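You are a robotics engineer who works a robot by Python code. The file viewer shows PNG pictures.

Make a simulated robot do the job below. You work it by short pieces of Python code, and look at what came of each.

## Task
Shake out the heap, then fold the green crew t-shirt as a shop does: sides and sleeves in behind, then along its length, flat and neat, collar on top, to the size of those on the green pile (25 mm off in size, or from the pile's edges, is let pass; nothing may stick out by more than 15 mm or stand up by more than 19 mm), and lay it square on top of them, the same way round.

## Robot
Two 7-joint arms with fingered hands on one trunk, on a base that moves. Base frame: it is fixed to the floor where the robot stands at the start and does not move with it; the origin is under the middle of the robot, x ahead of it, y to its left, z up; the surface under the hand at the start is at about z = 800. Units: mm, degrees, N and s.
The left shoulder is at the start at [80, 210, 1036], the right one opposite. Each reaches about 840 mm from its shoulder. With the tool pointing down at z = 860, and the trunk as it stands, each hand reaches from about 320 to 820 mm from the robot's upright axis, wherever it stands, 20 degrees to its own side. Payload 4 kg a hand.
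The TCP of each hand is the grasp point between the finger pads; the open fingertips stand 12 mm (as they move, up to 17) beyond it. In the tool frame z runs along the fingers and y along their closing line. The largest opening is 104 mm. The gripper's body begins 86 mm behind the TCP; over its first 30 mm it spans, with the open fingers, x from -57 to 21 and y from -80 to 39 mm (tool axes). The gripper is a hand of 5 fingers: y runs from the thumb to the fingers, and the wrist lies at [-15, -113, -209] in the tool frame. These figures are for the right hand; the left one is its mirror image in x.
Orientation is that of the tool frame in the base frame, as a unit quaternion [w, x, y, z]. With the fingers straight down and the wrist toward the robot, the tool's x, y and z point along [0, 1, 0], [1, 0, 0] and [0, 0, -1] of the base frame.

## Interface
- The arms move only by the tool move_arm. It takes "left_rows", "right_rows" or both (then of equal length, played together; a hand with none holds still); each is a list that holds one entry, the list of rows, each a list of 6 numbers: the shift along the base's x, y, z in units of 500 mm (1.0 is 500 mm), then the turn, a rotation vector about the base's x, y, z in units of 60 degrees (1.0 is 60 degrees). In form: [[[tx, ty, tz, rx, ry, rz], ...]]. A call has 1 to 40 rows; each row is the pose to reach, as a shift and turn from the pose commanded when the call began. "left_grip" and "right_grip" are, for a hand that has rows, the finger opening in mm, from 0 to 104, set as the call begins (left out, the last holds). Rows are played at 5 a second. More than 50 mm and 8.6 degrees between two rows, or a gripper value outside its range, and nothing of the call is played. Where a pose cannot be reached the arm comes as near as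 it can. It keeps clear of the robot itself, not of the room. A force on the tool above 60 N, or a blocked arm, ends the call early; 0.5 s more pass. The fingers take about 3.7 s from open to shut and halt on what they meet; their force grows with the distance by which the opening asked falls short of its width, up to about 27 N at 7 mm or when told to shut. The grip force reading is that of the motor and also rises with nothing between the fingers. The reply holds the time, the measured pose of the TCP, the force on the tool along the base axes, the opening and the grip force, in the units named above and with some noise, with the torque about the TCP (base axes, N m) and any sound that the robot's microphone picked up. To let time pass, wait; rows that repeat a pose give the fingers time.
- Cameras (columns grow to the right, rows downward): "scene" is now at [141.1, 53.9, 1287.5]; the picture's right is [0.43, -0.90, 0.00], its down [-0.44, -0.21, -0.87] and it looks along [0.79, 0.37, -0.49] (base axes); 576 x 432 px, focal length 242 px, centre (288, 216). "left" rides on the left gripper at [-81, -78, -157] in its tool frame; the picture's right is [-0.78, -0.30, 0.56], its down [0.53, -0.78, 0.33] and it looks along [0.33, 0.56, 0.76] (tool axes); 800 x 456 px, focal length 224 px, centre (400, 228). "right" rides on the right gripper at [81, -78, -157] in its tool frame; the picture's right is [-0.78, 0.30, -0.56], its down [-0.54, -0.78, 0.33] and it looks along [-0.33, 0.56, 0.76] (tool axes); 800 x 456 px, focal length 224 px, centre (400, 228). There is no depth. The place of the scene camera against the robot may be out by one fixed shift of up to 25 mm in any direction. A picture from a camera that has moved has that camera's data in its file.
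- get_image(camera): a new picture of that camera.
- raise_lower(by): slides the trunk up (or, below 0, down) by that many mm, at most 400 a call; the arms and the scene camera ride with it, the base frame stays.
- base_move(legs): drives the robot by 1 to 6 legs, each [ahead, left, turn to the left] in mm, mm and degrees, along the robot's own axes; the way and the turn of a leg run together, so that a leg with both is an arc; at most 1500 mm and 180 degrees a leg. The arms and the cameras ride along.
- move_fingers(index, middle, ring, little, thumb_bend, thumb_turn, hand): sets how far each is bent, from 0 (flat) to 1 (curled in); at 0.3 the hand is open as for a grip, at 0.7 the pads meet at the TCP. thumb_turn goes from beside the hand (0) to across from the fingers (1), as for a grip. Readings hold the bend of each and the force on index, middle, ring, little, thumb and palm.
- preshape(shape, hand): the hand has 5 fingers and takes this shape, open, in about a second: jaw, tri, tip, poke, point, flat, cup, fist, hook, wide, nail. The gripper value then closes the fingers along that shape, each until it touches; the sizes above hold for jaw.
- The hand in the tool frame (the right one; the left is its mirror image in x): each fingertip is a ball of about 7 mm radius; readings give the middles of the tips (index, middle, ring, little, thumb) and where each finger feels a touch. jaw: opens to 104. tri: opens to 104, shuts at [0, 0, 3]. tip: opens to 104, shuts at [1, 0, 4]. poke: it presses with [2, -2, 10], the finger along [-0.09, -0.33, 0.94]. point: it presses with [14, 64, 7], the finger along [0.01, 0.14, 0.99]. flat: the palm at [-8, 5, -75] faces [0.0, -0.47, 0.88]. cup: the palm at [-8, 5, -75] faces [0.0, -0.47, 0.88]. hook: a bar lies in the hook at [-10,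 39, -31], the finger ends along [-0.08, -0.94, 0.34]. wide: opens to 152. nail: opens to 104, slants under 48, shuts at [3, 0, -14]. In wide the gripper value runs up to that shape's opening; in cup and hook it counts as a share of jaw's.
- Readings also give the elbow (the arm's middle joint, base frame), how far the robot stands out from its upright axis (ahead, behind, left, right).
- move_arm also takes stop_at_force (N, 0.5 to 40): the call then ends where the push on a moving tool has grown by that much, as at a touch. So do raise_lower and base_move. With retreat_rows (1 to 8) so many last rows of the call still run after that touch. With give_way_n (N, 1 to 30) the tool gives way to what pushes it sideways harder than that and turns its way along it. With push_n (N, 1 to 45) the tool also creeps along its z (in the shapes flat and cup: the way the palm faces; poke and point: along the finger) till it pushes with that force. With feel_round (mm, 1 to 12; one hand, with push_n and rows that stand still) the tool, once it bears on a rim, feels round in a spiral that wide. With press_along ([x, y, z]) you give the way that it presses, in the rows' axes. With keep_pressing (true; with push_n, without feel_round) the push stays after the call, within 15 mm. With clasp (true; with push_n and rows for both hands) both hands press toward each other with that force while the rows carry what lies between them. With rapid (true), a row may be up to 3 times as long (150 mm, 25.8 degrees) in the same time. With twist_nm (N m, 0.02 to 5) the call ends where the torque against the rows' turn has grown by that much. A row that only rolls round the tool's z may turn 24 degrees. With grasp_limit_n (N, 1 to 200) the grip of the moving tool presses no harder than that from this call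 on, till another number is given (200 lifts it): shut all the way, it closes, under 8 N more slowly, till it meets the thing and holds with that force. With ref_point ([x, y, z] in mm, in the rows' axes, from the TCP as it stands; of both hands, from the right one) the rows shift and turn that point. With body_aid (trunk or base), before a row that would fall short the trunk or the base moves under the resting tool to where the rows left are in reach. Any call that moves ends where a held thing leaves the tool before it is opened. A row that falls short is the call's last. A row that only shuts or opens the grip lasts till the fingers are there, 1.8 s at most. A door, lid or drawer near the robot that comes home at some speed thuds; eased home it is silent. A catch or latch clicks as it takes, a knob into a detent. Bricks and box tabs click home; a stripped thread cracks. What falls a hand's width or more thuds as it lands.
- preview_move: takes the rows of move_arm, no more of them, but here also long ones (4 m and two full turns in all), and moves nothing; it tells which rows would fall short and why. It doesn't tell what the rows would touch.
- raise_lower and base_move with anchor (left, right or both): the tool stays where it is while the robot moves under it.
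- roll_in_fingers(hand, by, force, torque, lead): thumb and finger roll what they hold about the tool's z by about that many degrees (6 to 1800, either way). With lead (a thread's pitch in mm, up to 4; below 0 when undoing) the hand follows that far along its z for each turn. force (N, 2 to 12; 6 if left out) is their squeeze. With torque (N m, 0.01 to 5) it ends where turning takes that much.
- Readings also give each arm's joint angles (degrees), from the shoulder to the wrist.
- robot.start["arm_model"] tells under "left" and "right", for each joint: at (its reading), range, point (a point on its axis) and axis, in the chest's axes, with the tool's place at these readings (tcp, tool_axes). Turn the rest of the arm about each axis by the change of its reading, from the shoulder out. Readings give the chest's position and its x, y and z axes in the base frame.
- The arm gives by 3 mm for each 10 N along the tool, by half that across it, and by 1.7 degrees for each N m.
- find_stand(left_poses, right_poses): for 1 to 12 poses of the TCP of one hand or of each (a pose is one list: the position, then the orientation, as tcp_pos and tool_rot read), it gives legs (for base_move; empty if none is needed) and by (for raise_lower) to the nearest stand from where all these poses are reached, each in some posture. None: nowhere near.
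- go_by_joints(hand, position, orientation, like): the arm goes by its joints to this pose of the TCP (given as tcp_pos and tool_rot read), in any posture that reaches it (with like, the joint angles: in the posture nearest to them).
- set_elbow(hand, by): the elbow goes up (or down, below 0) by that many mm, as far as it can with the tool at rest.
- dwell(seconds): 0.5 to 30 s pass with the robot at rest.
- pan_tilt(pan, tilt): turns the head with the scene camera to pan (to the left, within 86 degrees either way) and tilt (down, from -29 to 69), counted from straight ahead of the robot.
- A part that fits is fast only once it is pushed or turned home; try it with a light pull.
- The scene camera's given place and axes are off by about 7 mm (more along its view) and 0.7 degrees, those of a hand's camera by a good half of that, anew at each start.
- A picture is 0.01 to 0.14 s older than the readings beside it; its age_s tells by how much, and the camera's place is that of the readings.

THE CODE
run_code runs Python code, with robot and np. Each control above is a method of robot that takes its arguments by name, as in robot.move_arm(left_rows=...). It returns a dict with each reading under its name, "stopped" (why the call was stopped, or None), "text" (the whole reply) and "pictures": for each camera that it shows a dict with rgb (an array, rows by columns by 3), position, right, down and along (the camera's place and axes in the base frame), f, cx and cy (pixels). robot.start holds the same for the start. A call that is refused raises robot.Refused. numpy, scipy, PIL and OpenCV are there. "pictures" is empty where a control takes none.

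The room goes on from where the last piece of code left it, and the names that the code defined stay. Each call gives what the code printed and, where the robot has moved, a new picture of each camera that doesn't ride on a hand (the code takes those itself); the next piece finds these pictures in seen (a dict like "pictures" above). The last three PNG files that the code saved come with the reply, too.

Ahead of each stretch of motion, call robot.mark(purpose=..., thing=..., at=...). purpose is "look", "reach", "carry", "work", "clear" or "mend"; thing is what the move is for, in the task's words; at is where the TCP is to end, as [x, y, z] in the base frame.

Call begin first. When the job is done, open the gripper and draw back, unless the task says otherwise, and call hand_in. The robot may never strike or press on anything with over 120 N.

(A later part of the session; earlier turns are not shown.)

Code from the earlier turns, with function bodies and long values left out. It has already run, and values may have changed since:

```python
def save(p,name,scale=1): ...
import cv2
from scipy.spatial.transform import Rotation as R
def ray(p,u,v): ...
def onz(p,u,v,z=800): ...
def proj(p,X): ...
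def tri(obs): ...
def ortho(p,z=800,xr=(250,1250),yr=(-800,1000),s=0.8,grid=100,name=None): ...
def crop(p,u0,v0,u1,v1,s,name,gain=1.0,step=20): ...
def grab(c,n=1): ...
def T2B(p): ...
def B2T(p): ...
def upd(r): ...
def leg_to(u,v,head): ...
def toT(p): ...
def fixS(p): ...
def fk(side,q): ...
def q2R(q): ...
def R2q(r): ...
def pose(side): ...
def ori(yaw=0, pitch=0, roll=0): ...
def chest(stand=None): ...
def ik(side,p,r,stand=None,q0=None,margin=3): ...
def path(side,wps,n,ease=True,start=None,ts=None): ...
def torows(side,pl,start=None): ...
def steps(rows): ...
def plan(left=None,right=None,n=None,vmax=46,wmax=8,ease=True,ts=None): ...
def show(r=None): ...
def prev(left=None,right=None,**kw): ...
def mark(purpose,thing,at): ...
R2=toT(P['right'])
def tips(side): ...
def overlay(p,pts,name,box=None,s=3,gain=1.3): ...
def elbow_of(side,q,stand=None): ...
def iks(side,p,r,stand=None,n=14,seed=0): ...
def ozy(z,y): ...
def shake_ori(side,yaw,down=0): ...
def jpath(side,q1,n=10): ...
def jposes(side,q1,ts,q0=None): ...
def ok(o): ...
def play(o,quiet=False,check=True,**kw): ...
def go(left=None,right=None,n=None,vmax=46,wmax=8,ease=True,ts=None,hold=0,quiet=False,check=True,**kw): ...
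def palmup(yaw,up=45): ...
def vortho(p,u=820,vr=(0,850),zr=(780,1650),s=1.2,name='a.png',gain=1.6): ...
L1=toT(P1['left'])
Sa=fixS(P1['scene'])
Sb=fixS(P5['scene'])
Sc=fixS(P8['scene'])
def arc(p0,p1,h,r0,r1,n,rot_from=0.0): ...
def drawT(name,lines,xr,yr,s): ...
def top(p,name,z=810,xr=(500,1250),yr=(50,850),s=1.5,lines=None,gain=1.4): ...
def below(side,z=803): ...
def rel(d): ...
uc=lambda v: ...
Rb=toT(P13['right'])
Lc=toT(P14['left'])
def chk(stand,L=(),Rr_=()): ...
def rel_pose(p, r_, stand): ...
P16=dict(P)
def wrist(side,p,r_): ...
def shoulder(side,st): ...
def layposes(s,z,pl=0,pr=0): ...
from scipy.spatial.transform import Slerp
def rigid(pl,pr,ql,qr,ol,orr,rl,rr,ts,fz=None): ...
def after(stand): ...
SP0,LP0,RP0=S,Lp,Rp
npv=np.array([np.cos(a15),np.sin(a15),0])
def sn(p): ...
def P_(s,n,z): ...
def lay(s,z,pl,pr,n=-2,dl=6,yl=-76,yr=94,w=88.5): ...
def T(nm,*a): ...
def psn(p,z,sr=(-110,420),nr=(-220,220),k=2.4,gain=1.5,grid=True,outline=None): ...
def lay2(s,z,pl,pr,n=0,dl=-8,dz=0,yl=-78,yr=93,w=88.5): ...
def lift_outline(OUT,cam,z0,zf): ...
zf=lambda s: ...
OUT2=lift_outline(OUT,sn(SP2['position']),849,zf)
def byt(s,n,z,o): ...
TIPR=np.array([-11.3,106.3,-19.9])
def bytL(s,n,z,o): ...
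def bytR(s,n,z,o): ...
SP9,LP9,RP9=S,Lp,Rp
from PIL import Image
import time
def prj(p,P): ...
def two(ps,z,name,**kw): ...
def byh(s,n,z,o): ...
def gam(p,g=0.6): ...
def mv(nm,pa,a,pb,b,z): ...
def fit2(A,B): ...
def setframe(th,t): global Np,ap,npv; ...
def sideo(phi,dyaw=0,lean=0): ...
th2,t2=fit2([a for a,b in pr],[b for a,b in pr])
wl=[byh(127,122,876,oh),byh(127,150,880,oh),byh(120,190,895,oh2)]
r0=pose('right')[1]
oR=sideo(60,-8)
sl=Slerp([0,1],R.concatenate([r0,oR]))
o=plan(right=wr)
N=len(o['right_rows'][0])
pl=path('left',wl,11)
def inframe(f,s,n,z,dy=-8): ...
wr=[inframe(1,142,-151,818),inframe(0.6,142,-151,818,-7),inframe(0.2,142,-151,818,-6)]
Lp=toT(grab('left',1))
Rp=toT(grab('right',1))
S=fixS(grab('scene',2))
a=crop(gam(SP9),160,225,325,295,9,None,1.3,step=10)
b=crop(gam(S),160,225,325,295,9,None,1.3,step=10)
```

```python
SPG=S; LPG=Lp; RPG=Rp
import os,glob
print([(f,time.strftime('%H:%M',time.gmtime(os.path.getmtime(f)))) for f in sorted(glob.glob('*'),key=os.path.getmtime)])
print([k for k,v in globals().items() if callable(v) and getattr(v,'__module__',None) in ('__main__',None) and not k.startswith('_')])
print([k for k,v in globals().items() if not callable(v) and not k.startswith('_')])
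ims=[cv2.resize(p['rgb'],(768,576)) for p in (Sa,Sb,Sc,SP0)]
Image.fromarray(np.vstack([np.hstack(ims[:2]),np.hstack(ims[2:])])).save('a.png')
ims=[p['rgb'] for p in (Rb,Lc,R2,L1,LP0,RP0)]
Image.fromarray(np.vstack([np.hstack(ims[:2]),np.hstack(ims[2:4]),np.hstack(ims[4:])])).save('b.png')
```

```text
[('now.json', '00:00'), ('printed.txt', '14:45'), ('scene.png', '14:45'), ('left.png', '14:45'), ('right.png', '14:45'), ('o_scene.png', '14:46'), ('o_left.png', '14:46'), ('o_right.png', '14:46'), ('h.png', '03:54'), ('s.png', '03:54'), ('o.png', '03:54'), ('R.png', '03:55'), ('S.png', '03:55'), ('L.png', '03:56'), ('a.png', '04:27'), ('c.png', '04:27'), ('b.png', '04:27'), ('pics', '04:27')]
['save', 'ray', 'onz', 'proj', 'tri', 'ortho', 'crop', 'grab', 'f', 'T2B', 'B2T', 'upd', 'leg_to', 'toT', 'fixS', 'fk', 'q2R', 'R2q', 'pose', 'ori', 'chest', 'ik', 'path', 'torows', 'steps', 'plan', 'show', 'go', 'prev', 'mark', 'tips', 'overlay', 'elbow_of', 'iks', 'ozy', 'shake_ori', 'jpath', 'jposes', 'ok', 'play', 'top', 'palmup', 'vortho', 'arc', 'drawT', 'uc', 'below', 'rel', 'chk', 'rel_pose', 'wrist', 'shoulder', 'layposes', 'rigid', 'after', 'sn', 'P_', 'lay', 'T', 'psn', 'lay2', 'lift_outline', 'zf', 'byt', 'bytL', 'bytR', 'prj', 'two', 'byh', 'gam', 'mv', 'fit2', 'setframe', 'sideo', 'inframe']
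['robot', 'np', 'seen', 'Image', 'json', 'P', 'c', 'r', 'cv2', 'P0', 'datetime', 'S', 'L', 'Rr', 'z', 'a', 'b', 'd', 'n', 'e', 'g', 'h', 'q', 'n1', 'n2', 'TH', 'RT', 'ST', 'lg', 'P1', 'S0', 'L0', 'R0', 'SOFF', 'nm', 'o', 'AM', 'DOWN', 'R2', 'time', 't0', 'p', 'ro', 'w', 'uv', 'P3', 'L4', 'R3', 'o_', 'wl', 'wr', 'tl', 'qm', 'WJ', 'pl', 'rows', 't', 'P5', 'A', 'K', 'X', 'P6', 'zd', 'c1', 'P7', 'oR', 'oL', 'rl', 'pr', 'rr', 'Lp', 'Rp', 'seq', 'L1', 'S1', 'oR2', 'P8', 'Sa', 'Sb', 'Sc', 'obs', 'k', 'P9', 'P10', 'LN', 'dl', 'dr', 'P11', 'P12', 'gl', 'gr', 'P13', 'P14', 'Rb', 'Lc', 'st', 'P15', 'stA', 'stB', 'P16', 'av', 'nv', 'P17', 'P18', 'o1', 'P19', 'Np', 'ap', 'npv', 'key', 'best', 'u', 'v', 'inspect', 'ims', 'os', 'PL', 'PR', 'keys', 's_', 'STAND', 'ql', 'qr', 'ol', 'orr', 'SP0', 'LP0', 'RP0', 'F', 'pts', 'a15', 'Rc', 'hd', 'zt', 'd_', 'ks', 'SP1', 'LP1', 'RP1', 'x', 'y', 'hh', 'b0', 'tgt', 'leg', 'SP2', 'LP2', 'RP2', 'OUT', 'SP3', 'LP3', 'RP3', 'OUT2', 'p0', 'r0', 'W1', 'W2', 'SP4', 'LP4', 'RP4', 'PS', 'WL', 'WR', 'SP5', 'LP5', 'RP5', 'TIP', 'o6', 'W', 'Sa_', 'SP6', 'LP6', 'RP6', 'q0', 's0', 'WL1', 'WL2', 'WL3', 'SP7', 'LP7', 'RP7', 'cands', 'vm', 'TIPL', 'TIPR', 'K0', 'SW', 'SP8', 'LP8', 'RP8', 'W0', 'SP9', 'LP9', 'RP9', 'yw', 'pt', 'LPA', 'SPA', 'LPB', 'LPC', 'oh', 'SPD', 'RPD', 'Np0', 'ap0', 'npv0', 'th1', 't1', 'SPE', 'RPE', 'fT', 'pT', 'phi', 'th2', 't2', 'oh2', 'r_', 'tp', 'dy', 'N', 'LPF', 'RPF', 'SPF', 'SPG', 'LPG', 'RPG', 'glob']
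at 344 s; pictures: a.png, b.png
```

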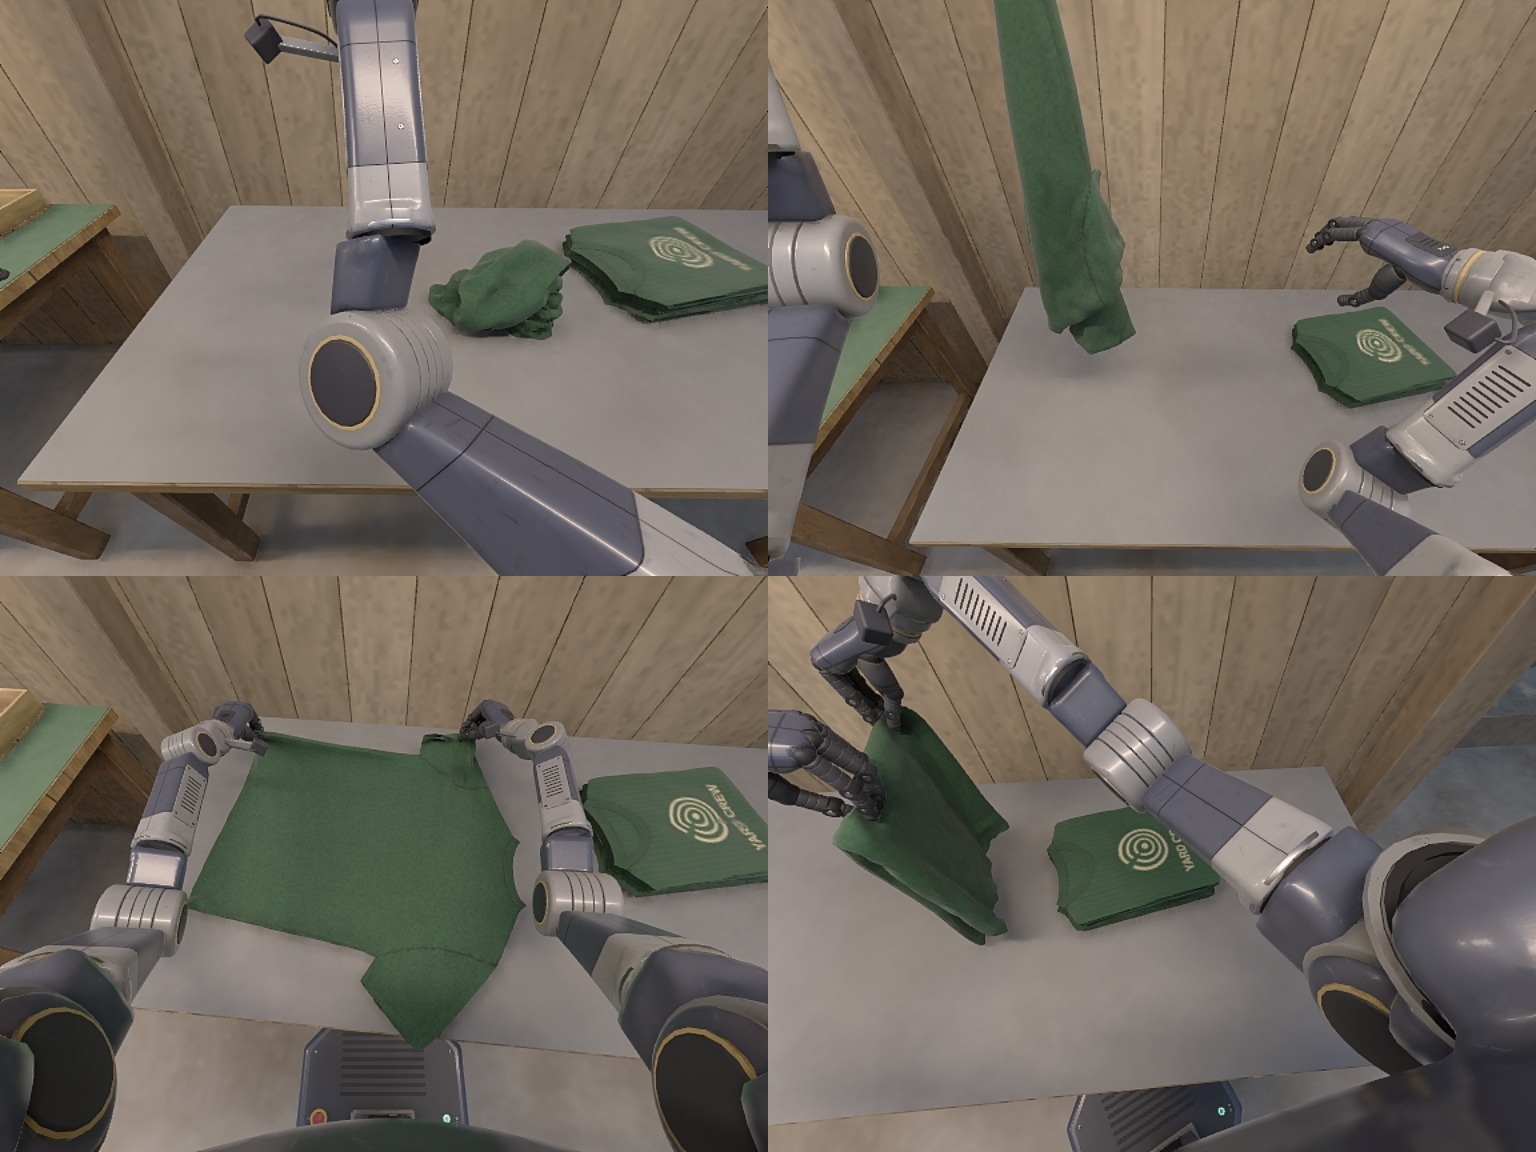

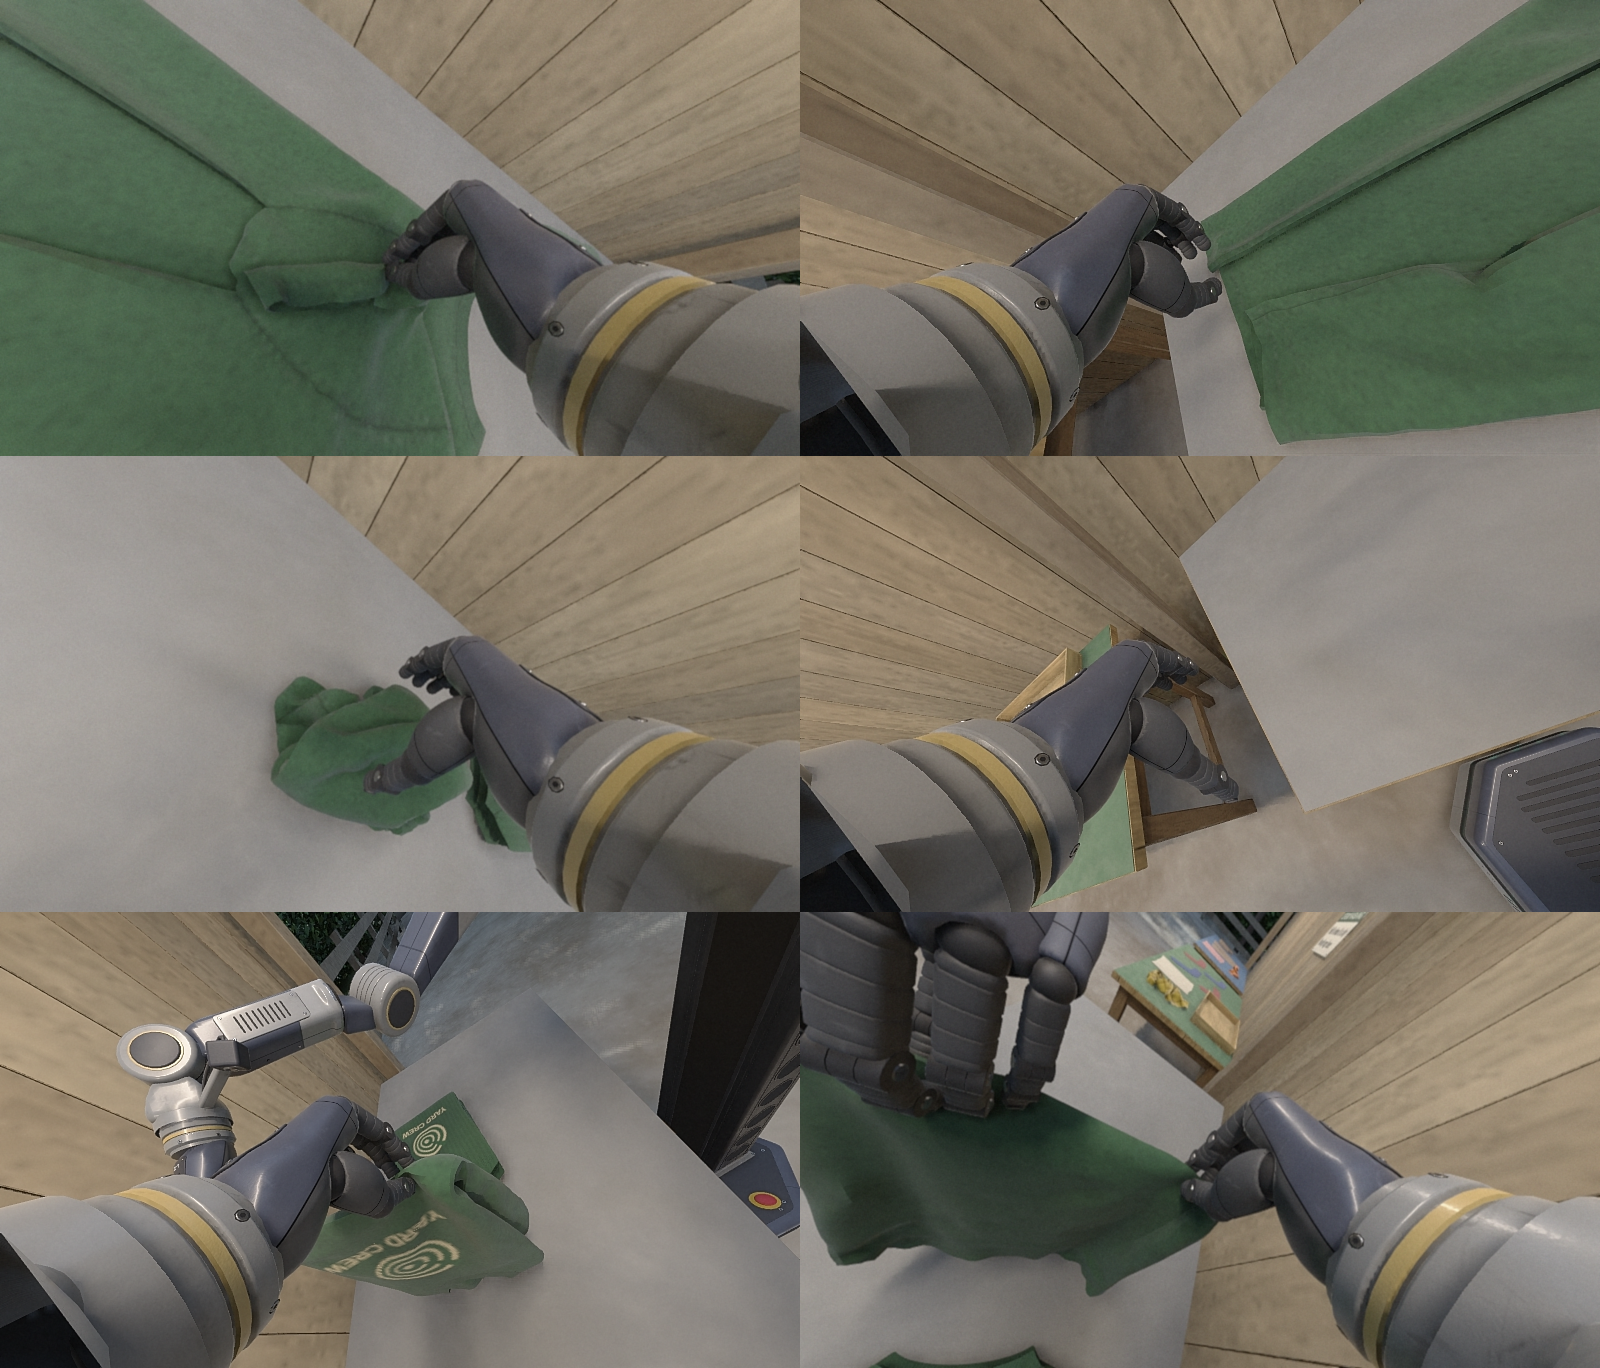

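```python
def tv(p,z=808):
    q=dict(p);q['rgb']=np.clip(p['rgb']*1.5,0,255).astype(np.uint8)
    return ortho(q,z=z,xr=(620,1200),yr=(0,850),s=0.95,grid=50)
ims=[tv(globals()[k]['scene']) for k in ('P14','P15','P16','P17','P18','P19')]
Image.fromarray(np.vstack([np.hstack(ims[:2]),np.hstack(ims[2:4])])).save('a.png')
Image.fromarray(np.vstack([np.hstack(ims[4:]),np.hstack([tv(P16['left']),tv(P16['right'])])])).save('b.png')
ims=[globals()[k][c]['rgb'] for k in ('P17','P18','P19') for c in ('left','right')]
Image.fromarray(np.vstack([np.hstack(ims[:2]),np.hstack(ims[2:4]),np.hstack(ims[4:])])).save('c.png')
```

```text
at 344 s; pictures: a.png, b.png, c.png
```

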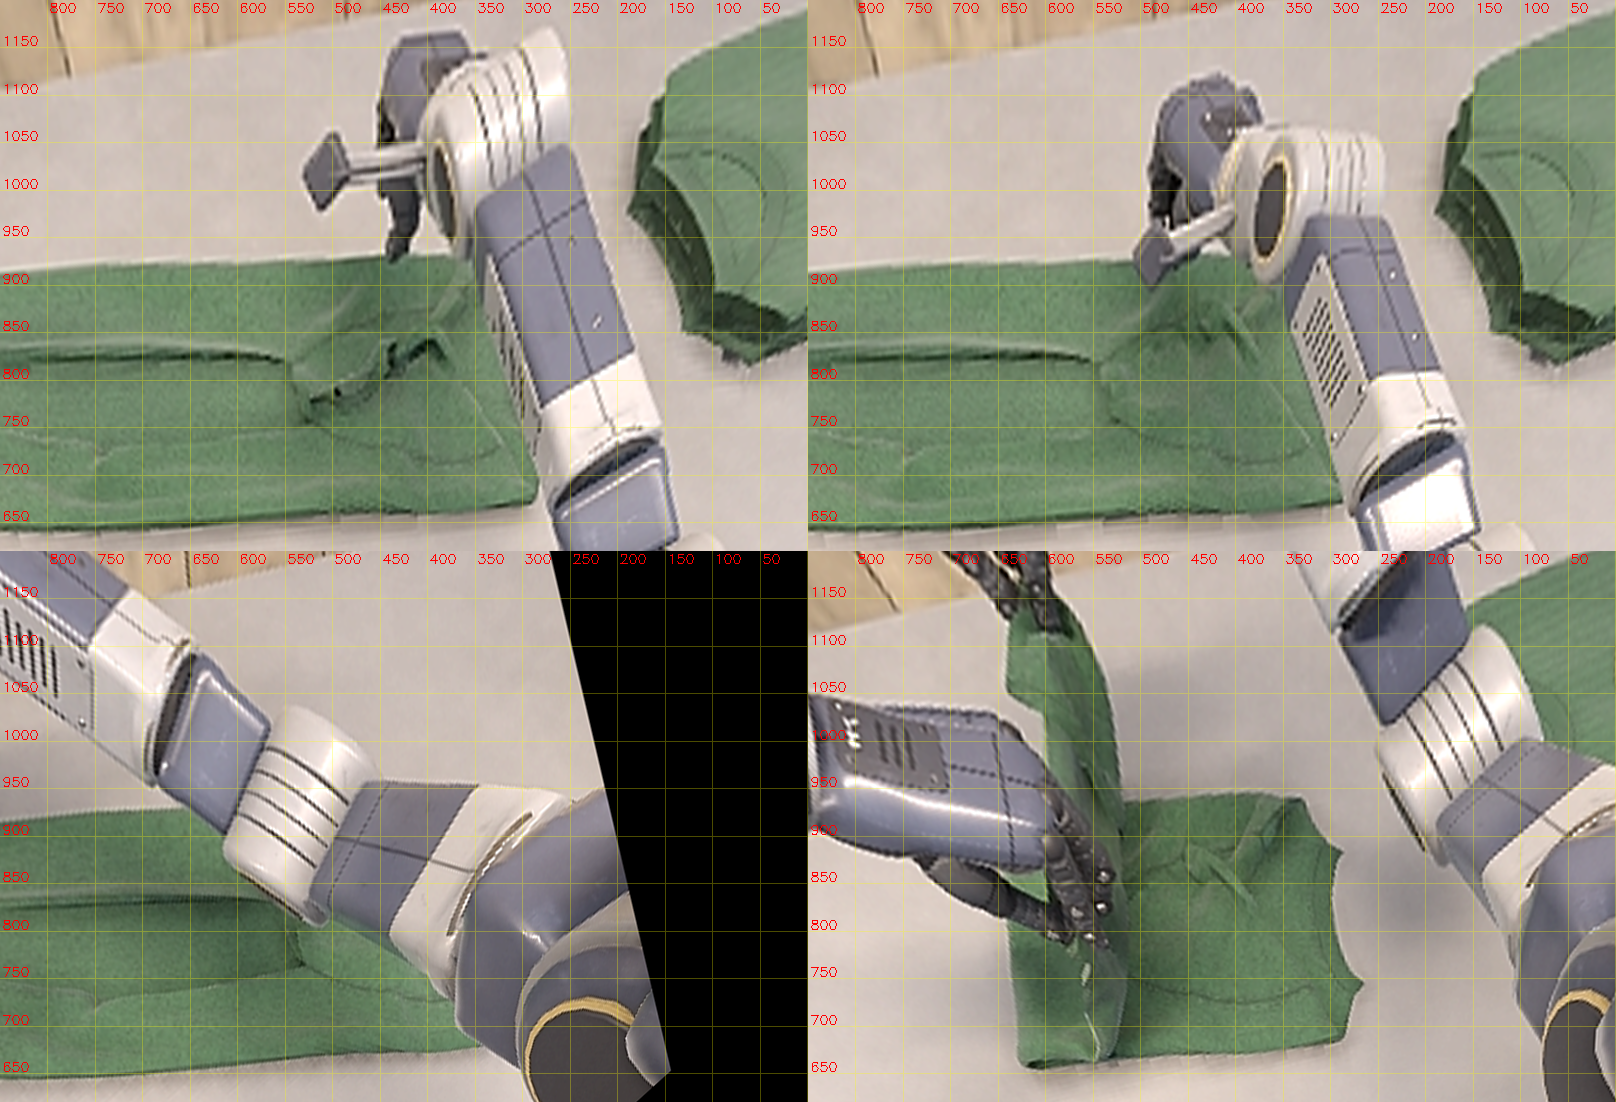

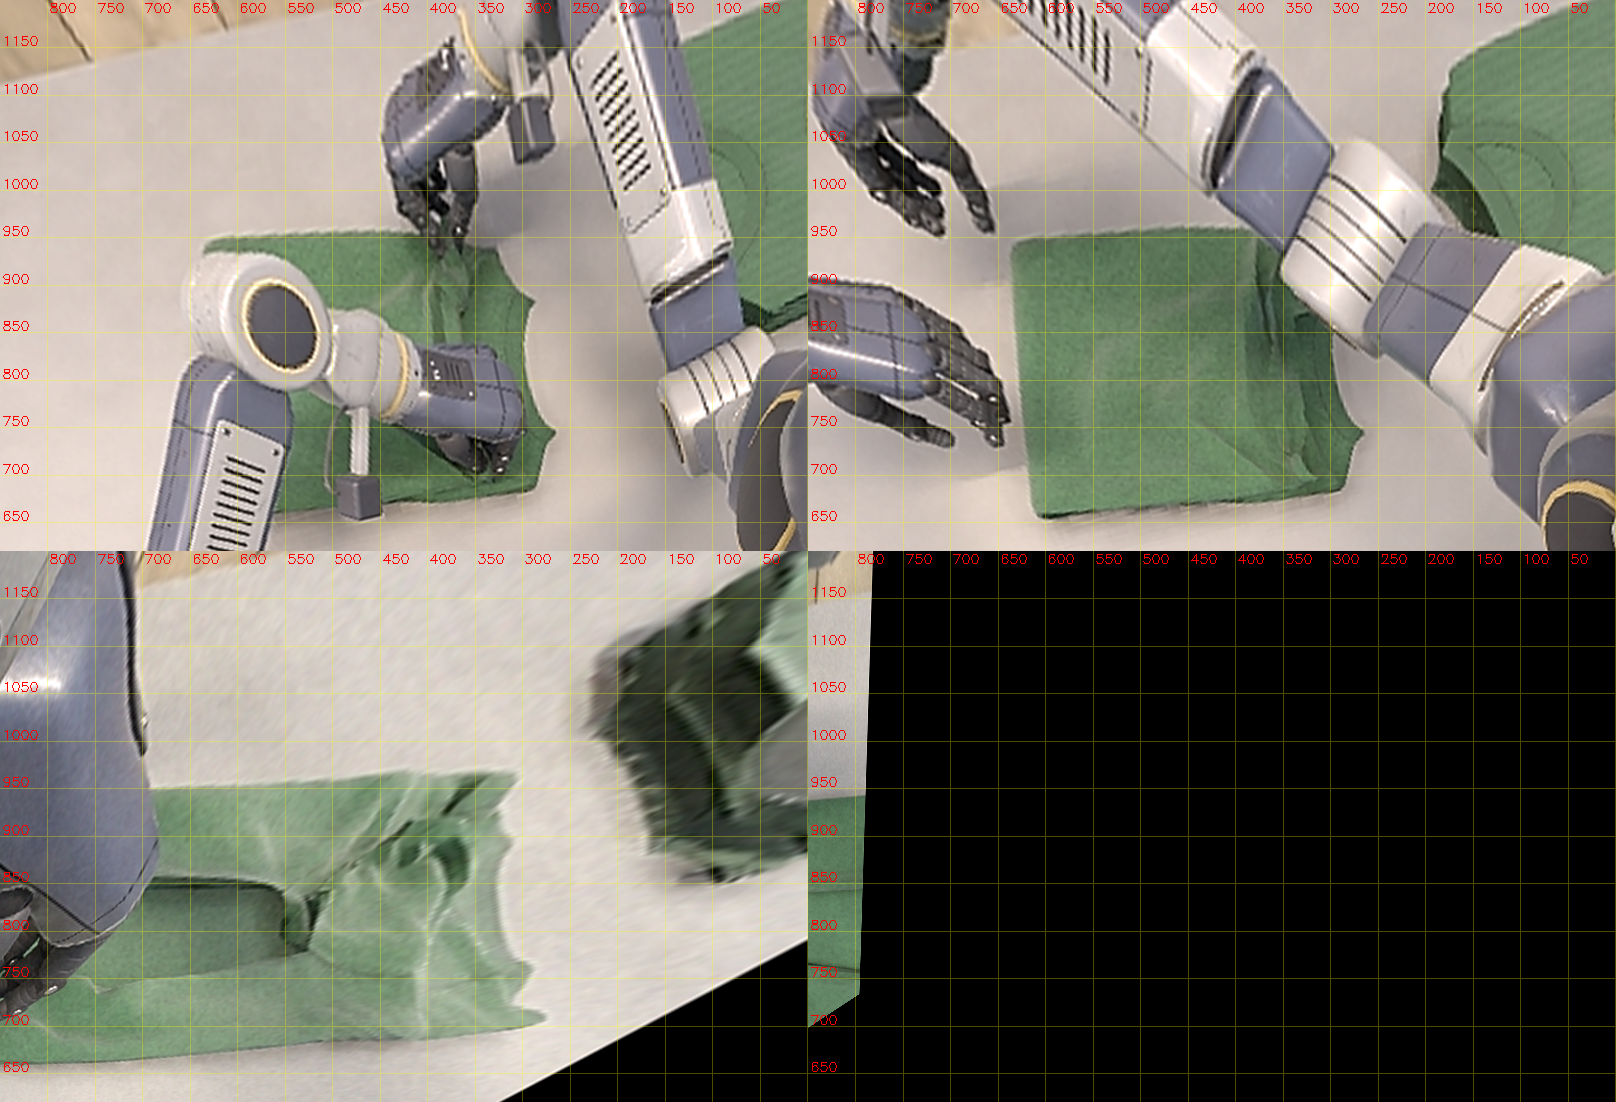

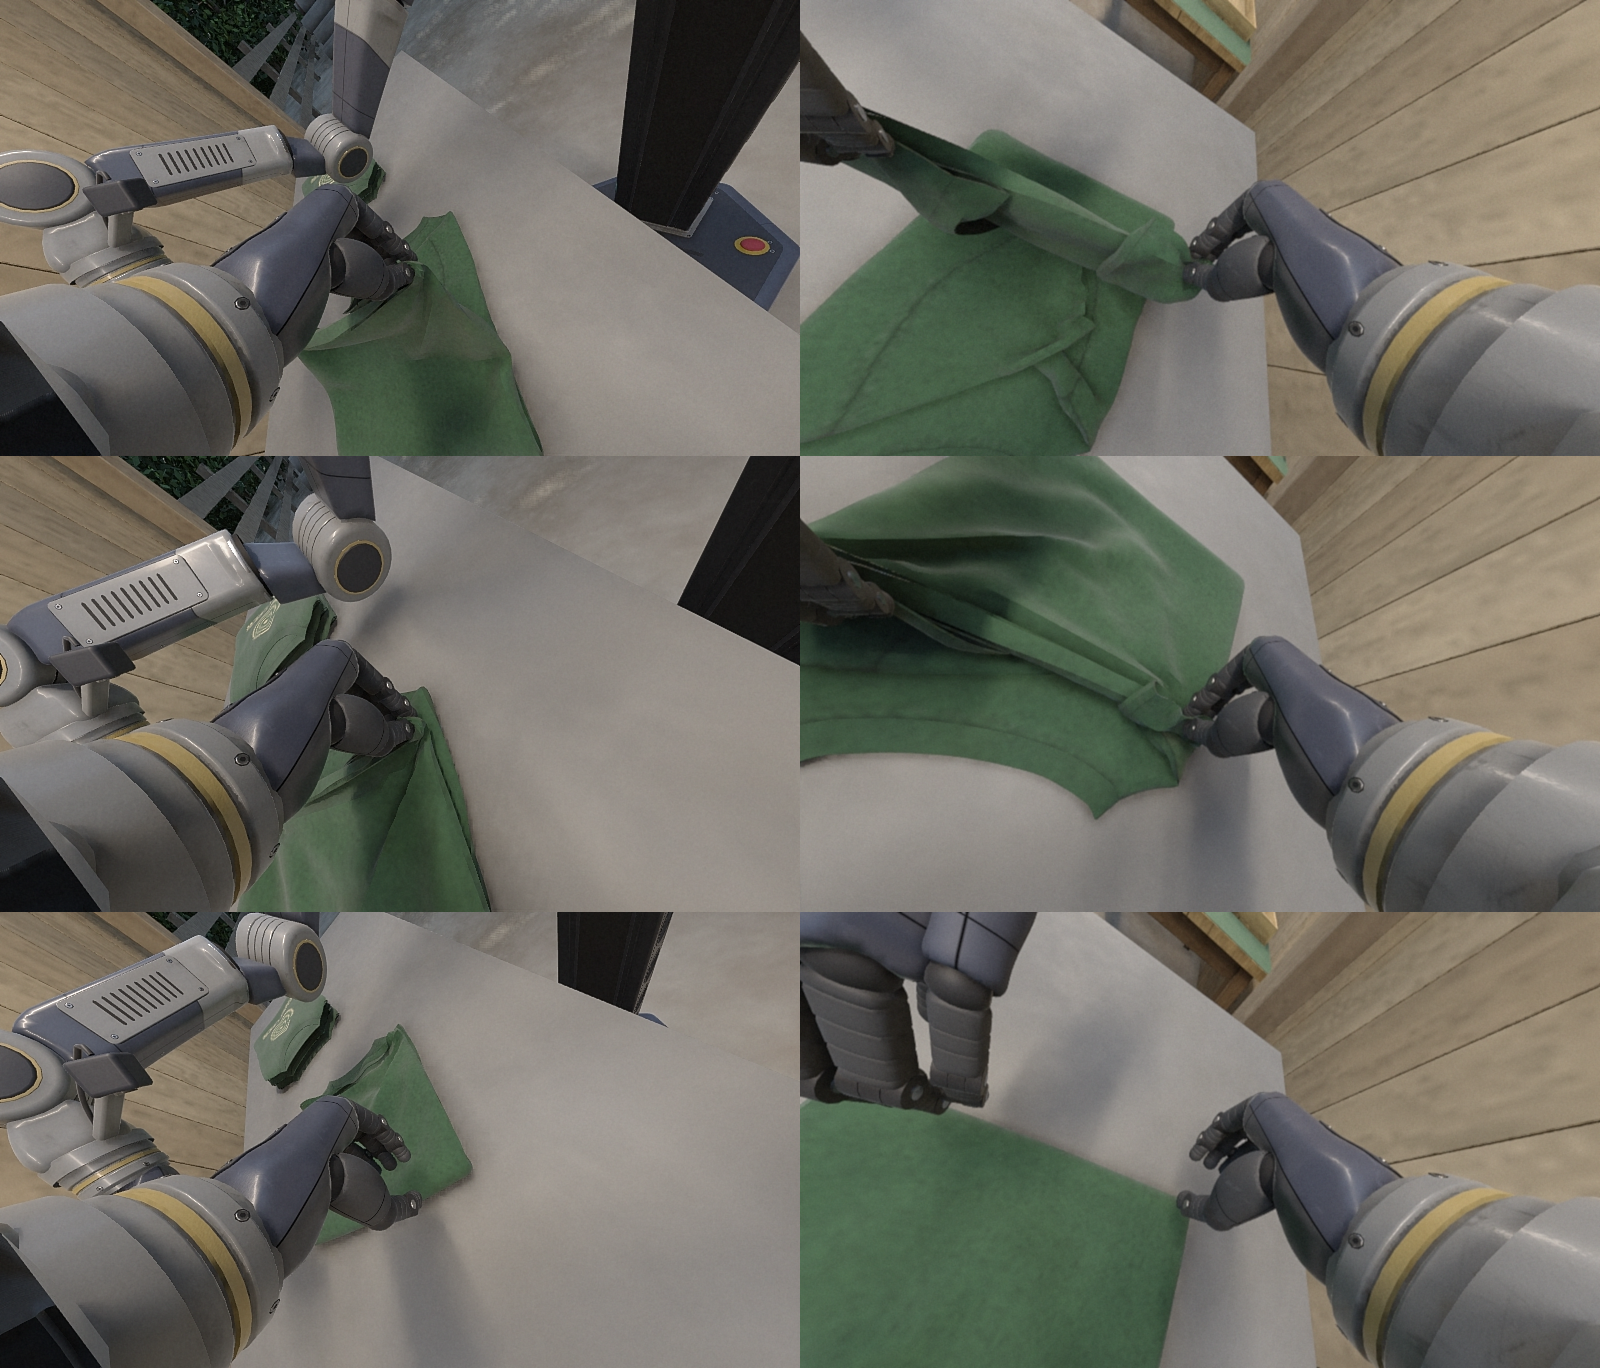

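```python
setframe(0,(0,0))
pr=[mv('S neck',SP9,(168.5,255.5),SPG,(171,253.3),868),mv('S hem c',SP9,(200,275.5),SPG,(204,273),862),mv('S loop',SP9,(296,236.5),SPG,(299.5,234.5),880)]
print(sn(onz(LP9,0,0,870))*0)
th3,t3=fit2([a for a,b in pr],[b for a,b in pr]); setframe(th3,t3)
print(np.array([sn(t) for t in tips('left')]))
oh=ori(14,2)
wl=[byh(118,170,888,ori(18,0)),byh(120,168,872,oh),byh(120,158,867,oh),byh(120,147,867.5,oh),byh(120,140,870.5,oh),byh(120,133,872.5,oh),byh(120,123,872.5,oh)]
mark('mend','far flap of the hem half of the green t-shirt, drawn in',wl[-1][0])
r=go(left=wl,n=14,hold=1)
print(np.array([sn(t) for t in tips('left')]))
Lp=toT(grab('left',1)); Rp=toT(grab('right',1)); S=fixS(grab('scene',1))
Image.fromarray(Lp['rgb']).resize((1600,912),Image.LANCZOS).save('a.png')
Image.fromarray(psn(S,874,outline=OUT2)).save('b.png')
```

```text
S neck [  1.9 -81. ] -> [  8.6 -77.3] [6.7 3.7]
S hem c [  72.8 -157.9] -> [  83.3 -155. ] [10.5  2.9]
S loop [ 337.2 -135.6] -> [ 347.7 -133.3] [10.5  2.3]
[ 0. -0.  0.]
rot -0.05 centre shift [9.3 2.9] res 2.6
[[120.5 145.8 900.5]
 [102.7 146.6 893.5]
 [ 84.9 138.2 898.9]
 [ 66.3 127.6 913.8]
 [159.1 168.9 923.9]]
t 346.9 stopped None
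left [1101.2 -150.3  859.8] z [0.03, 0.01, -1.0] y [0.97, 0.24, 0.03] F [ 1.9  0.5 -0.6] open 40.0 grip 0.0 ff [0.1, 0.0, 0.1, 0.1, 0.0, 0.0] q [-0.0, 64.0, -85.0, 49.0, 34.0, -50.0, 55.0]
right [ 804.  -267.1  897.5] z [-0.91, 0.07, -0.41] y [0.39, 0.51, -0.77] F [1.6 0.3 1.3] open 0.0 grip 0.1 ff [0.0, 0.0, 0.0, 0.1, 0.0, 0.1] q [49.0, 36.0, -82.0, 92.0, 74.0, -90.0, 46.0]
chest [ 506.8 -376.4 1261.3]
["left joints allow a turn about the tool's z of: [70.0, -50.0]"]
[[137.7 119.  878.1]
 [120.2 123.  871.5]
 [101.4 116.8 876.3]
 [ 81.4 107.4 890.3]
 [179.2 133.7 903.3]]
at 347 s; pictures: scene, a.png, b.png
```

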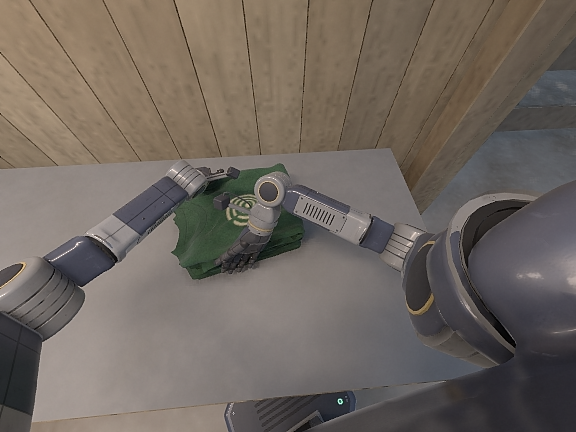

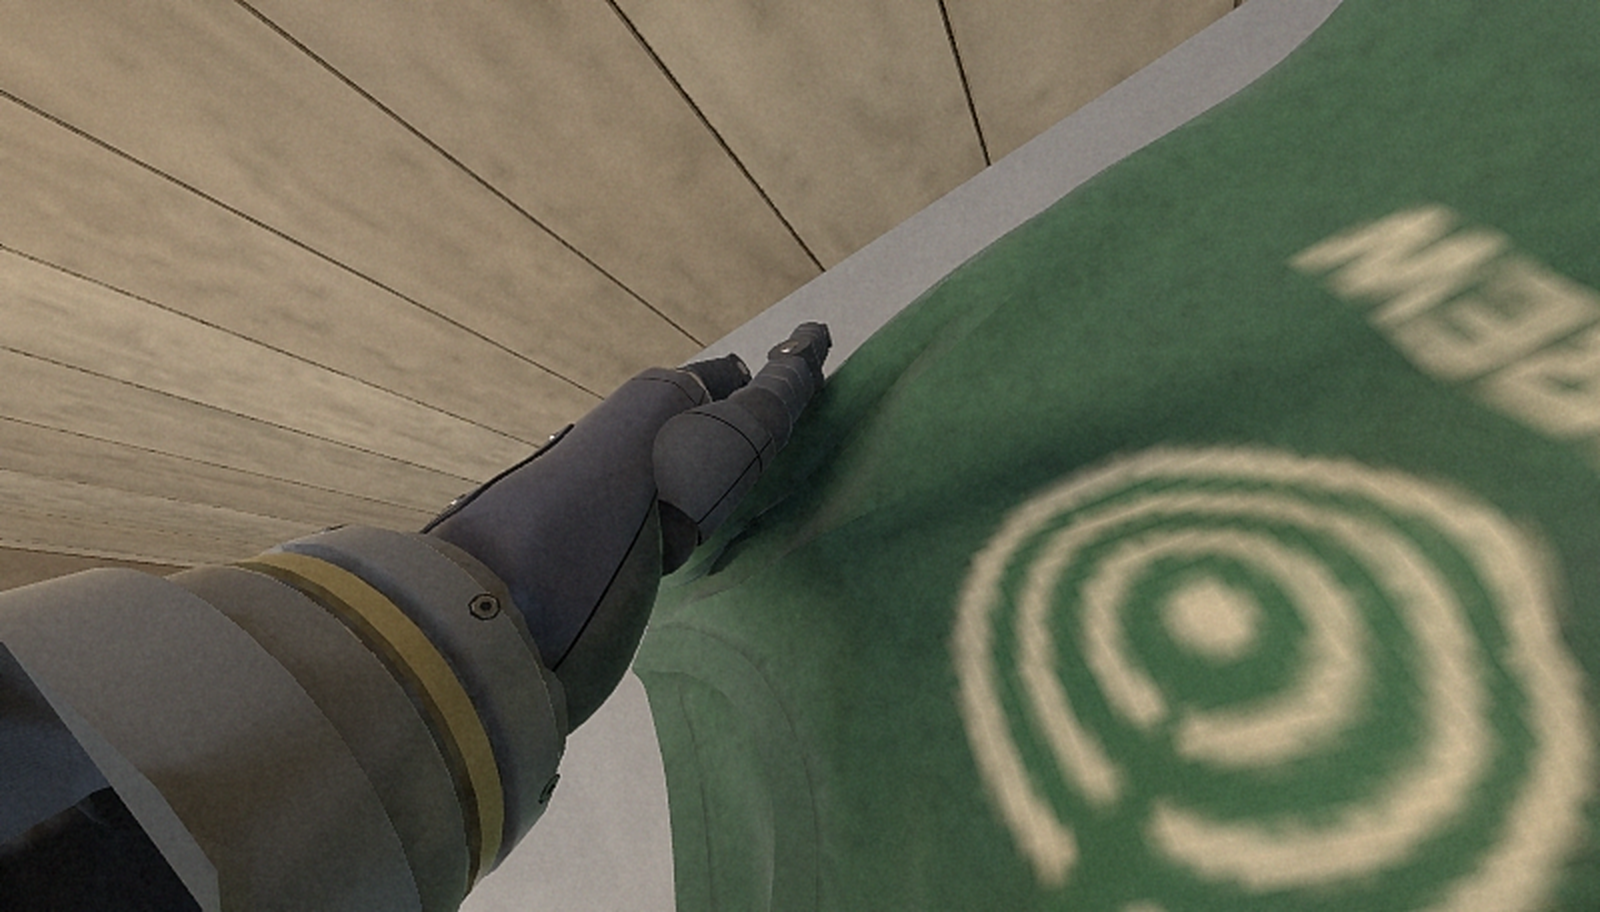

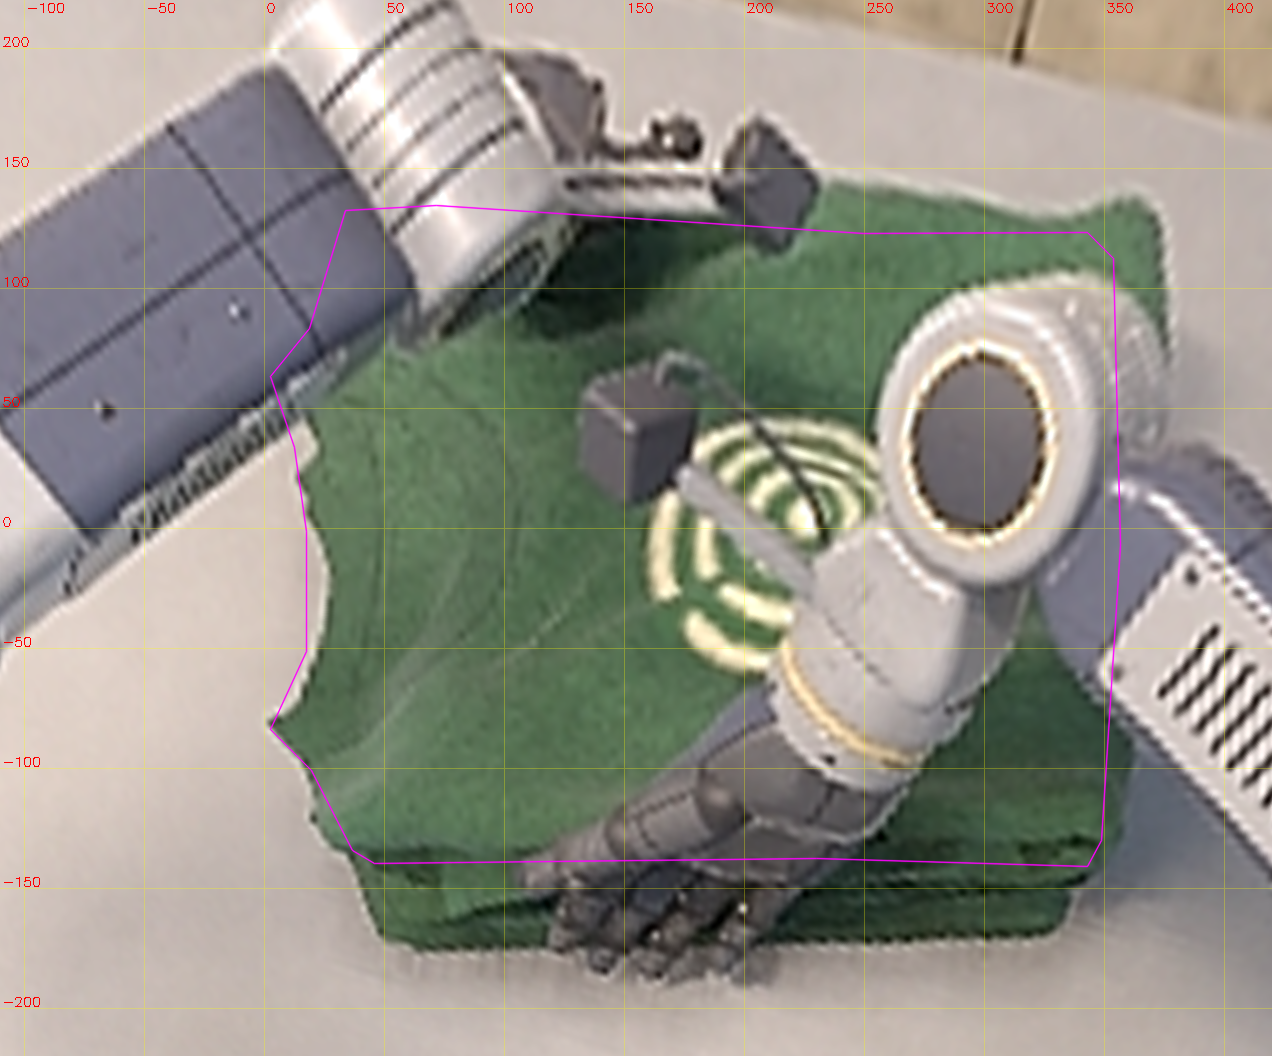

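```python
mark('mend','far flap of the hem half of the green t-shirt, drawn in',byh(120,91,869,oh)[0])
p0,r0=pose('left')
rows=[(p0,r0)]*3+[(p0+npv*(-32*k/8),r0) for k in range(1,9)]
r=play({'left_rows':[torows('left',rows)]},push_n=5,press_along=[0,0,-1])
print(np.array([sn(t) for t in tips('left')]))
Lp=toT(grab('left',1)); Rp=toT(grab('right',1)); S=fixS(grab('scene',1))
Image.fromarray(Lp['rgb']).resize((1600,912),Image.LANCZOS).save('a.png')
Image.fromarray(psn(S,874,outline=OUT2)).save('b.png')
```

```text
t 349.7 stopped None
left [1071.5 -158.2  857. ] z [0.04, 0.01, -1.0] y [0.97, 0.24, 0.04] F [3.8 2.  4. ] open 40.0 grip 0.0 ff [0.0, 0.0, 0.1, 0.0, 0.0, 0.1] q [4.0, 61.0, -86.0, 59.0, 28.0, -53.0, 60.0]
right [ 803.8 -267.1  897.5] z [-0.91, 0.07, -0.41] y [0.39, 0.51, -0.77] F [1.6 0.3 1.5] open 0.0 grip 0.1 ff [0.1, 0.0, 0.0, 0.1, 0.0, 0.0] q [49.0, 36.0, -82.0, 92.0, 74.0, -90.0, 46.0]
chest [ 506.4 -376.5 1261.3]
["left joints allow a turn about the tool's z of: [80.0, -70.0]"]
[[137.8  88.1 875.6]
 [120.2  92.2 869. ]
 [101.4  86.  873.7]
 [ 81.4  76.5 887.5]
 [179.2 102.6 901. ]]
at 350 s; pictures: scene, a.png, b.png
```

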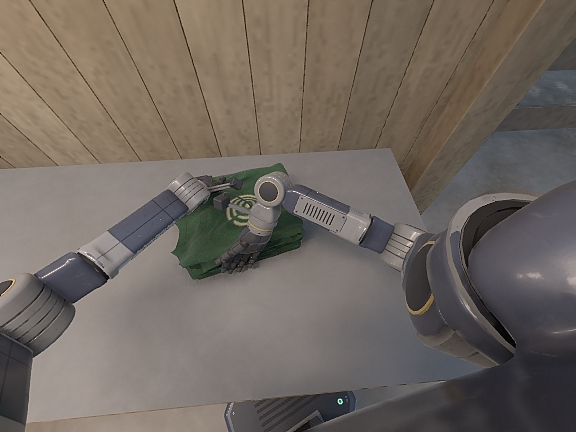

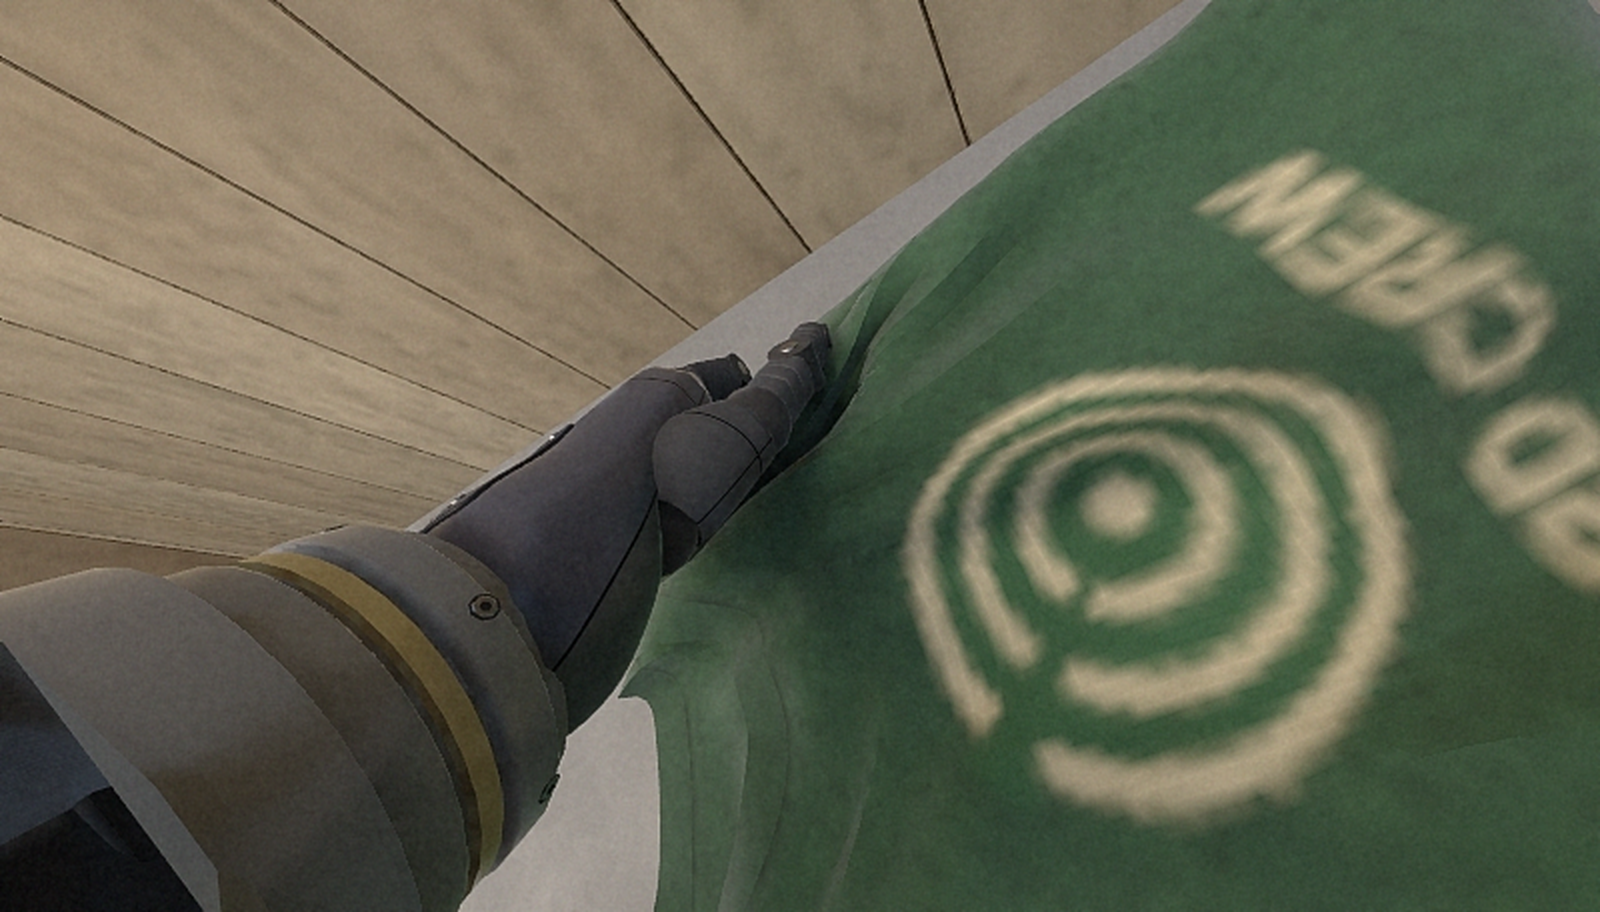

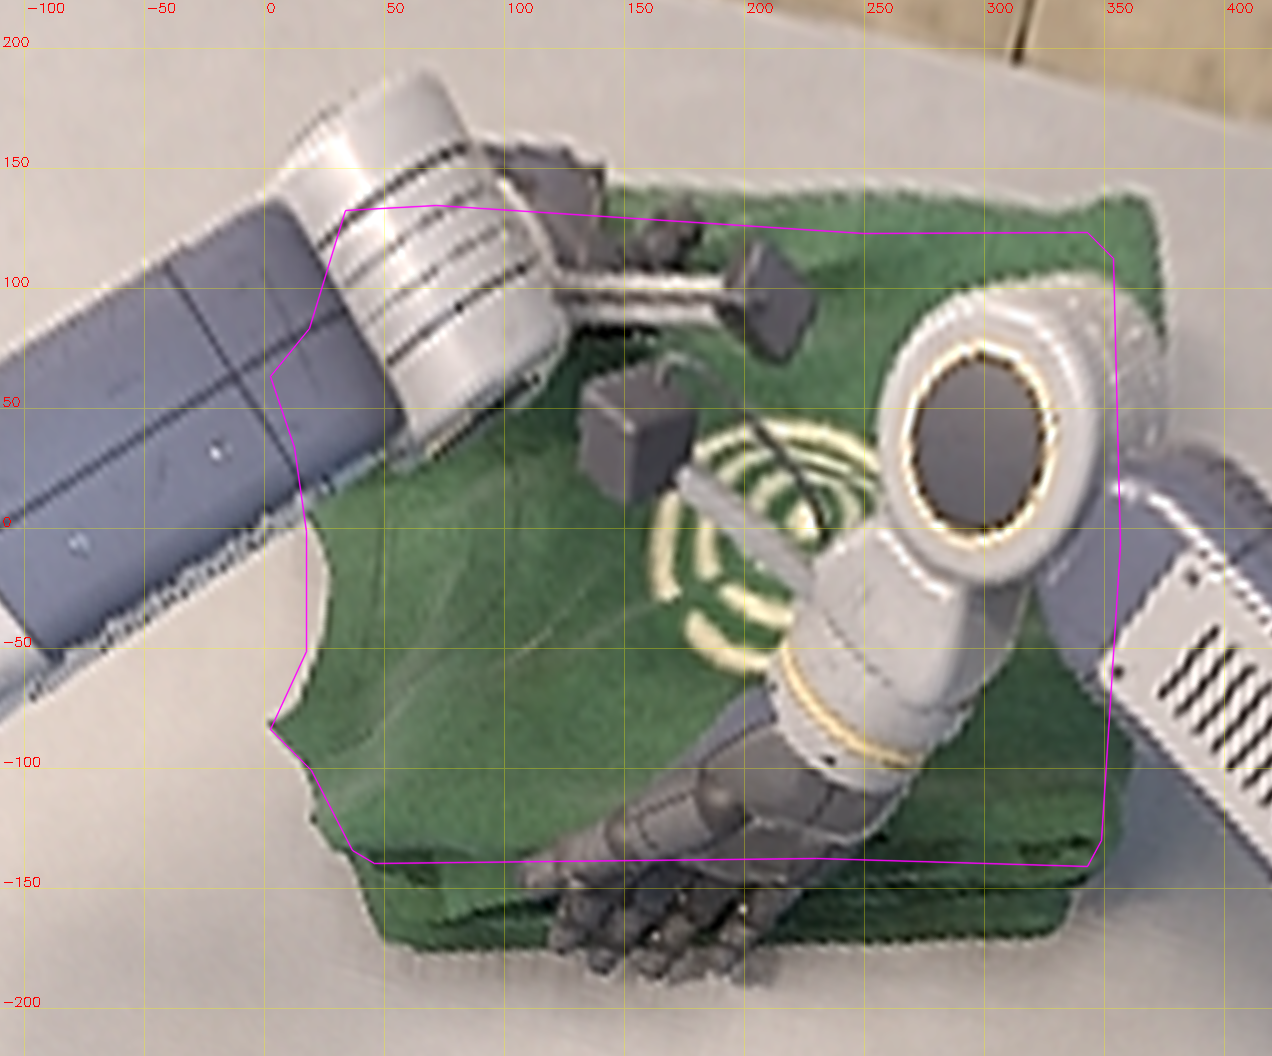

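```python
Lp=toT(grab('left',4)); S=fixS(grab('scene',4)); LPH=Lp; SPH=S
crop(gam(Lp,0.7),300,40,560,330,4.4,'a.png',1.4)
crop(gam(S,0.7),180,150,300,215,11,'b.png',1.3,step=10)
print(sn(Lp['position']))
Image.fromarray(psn(Lp,868,outline=OUT2,nr=(0,220),k=2.6)).save('c.png')
```

```text
[ 208.2  -30.5 1009.7]
at 350 s; pictures: a.png, b.png, c.png
```

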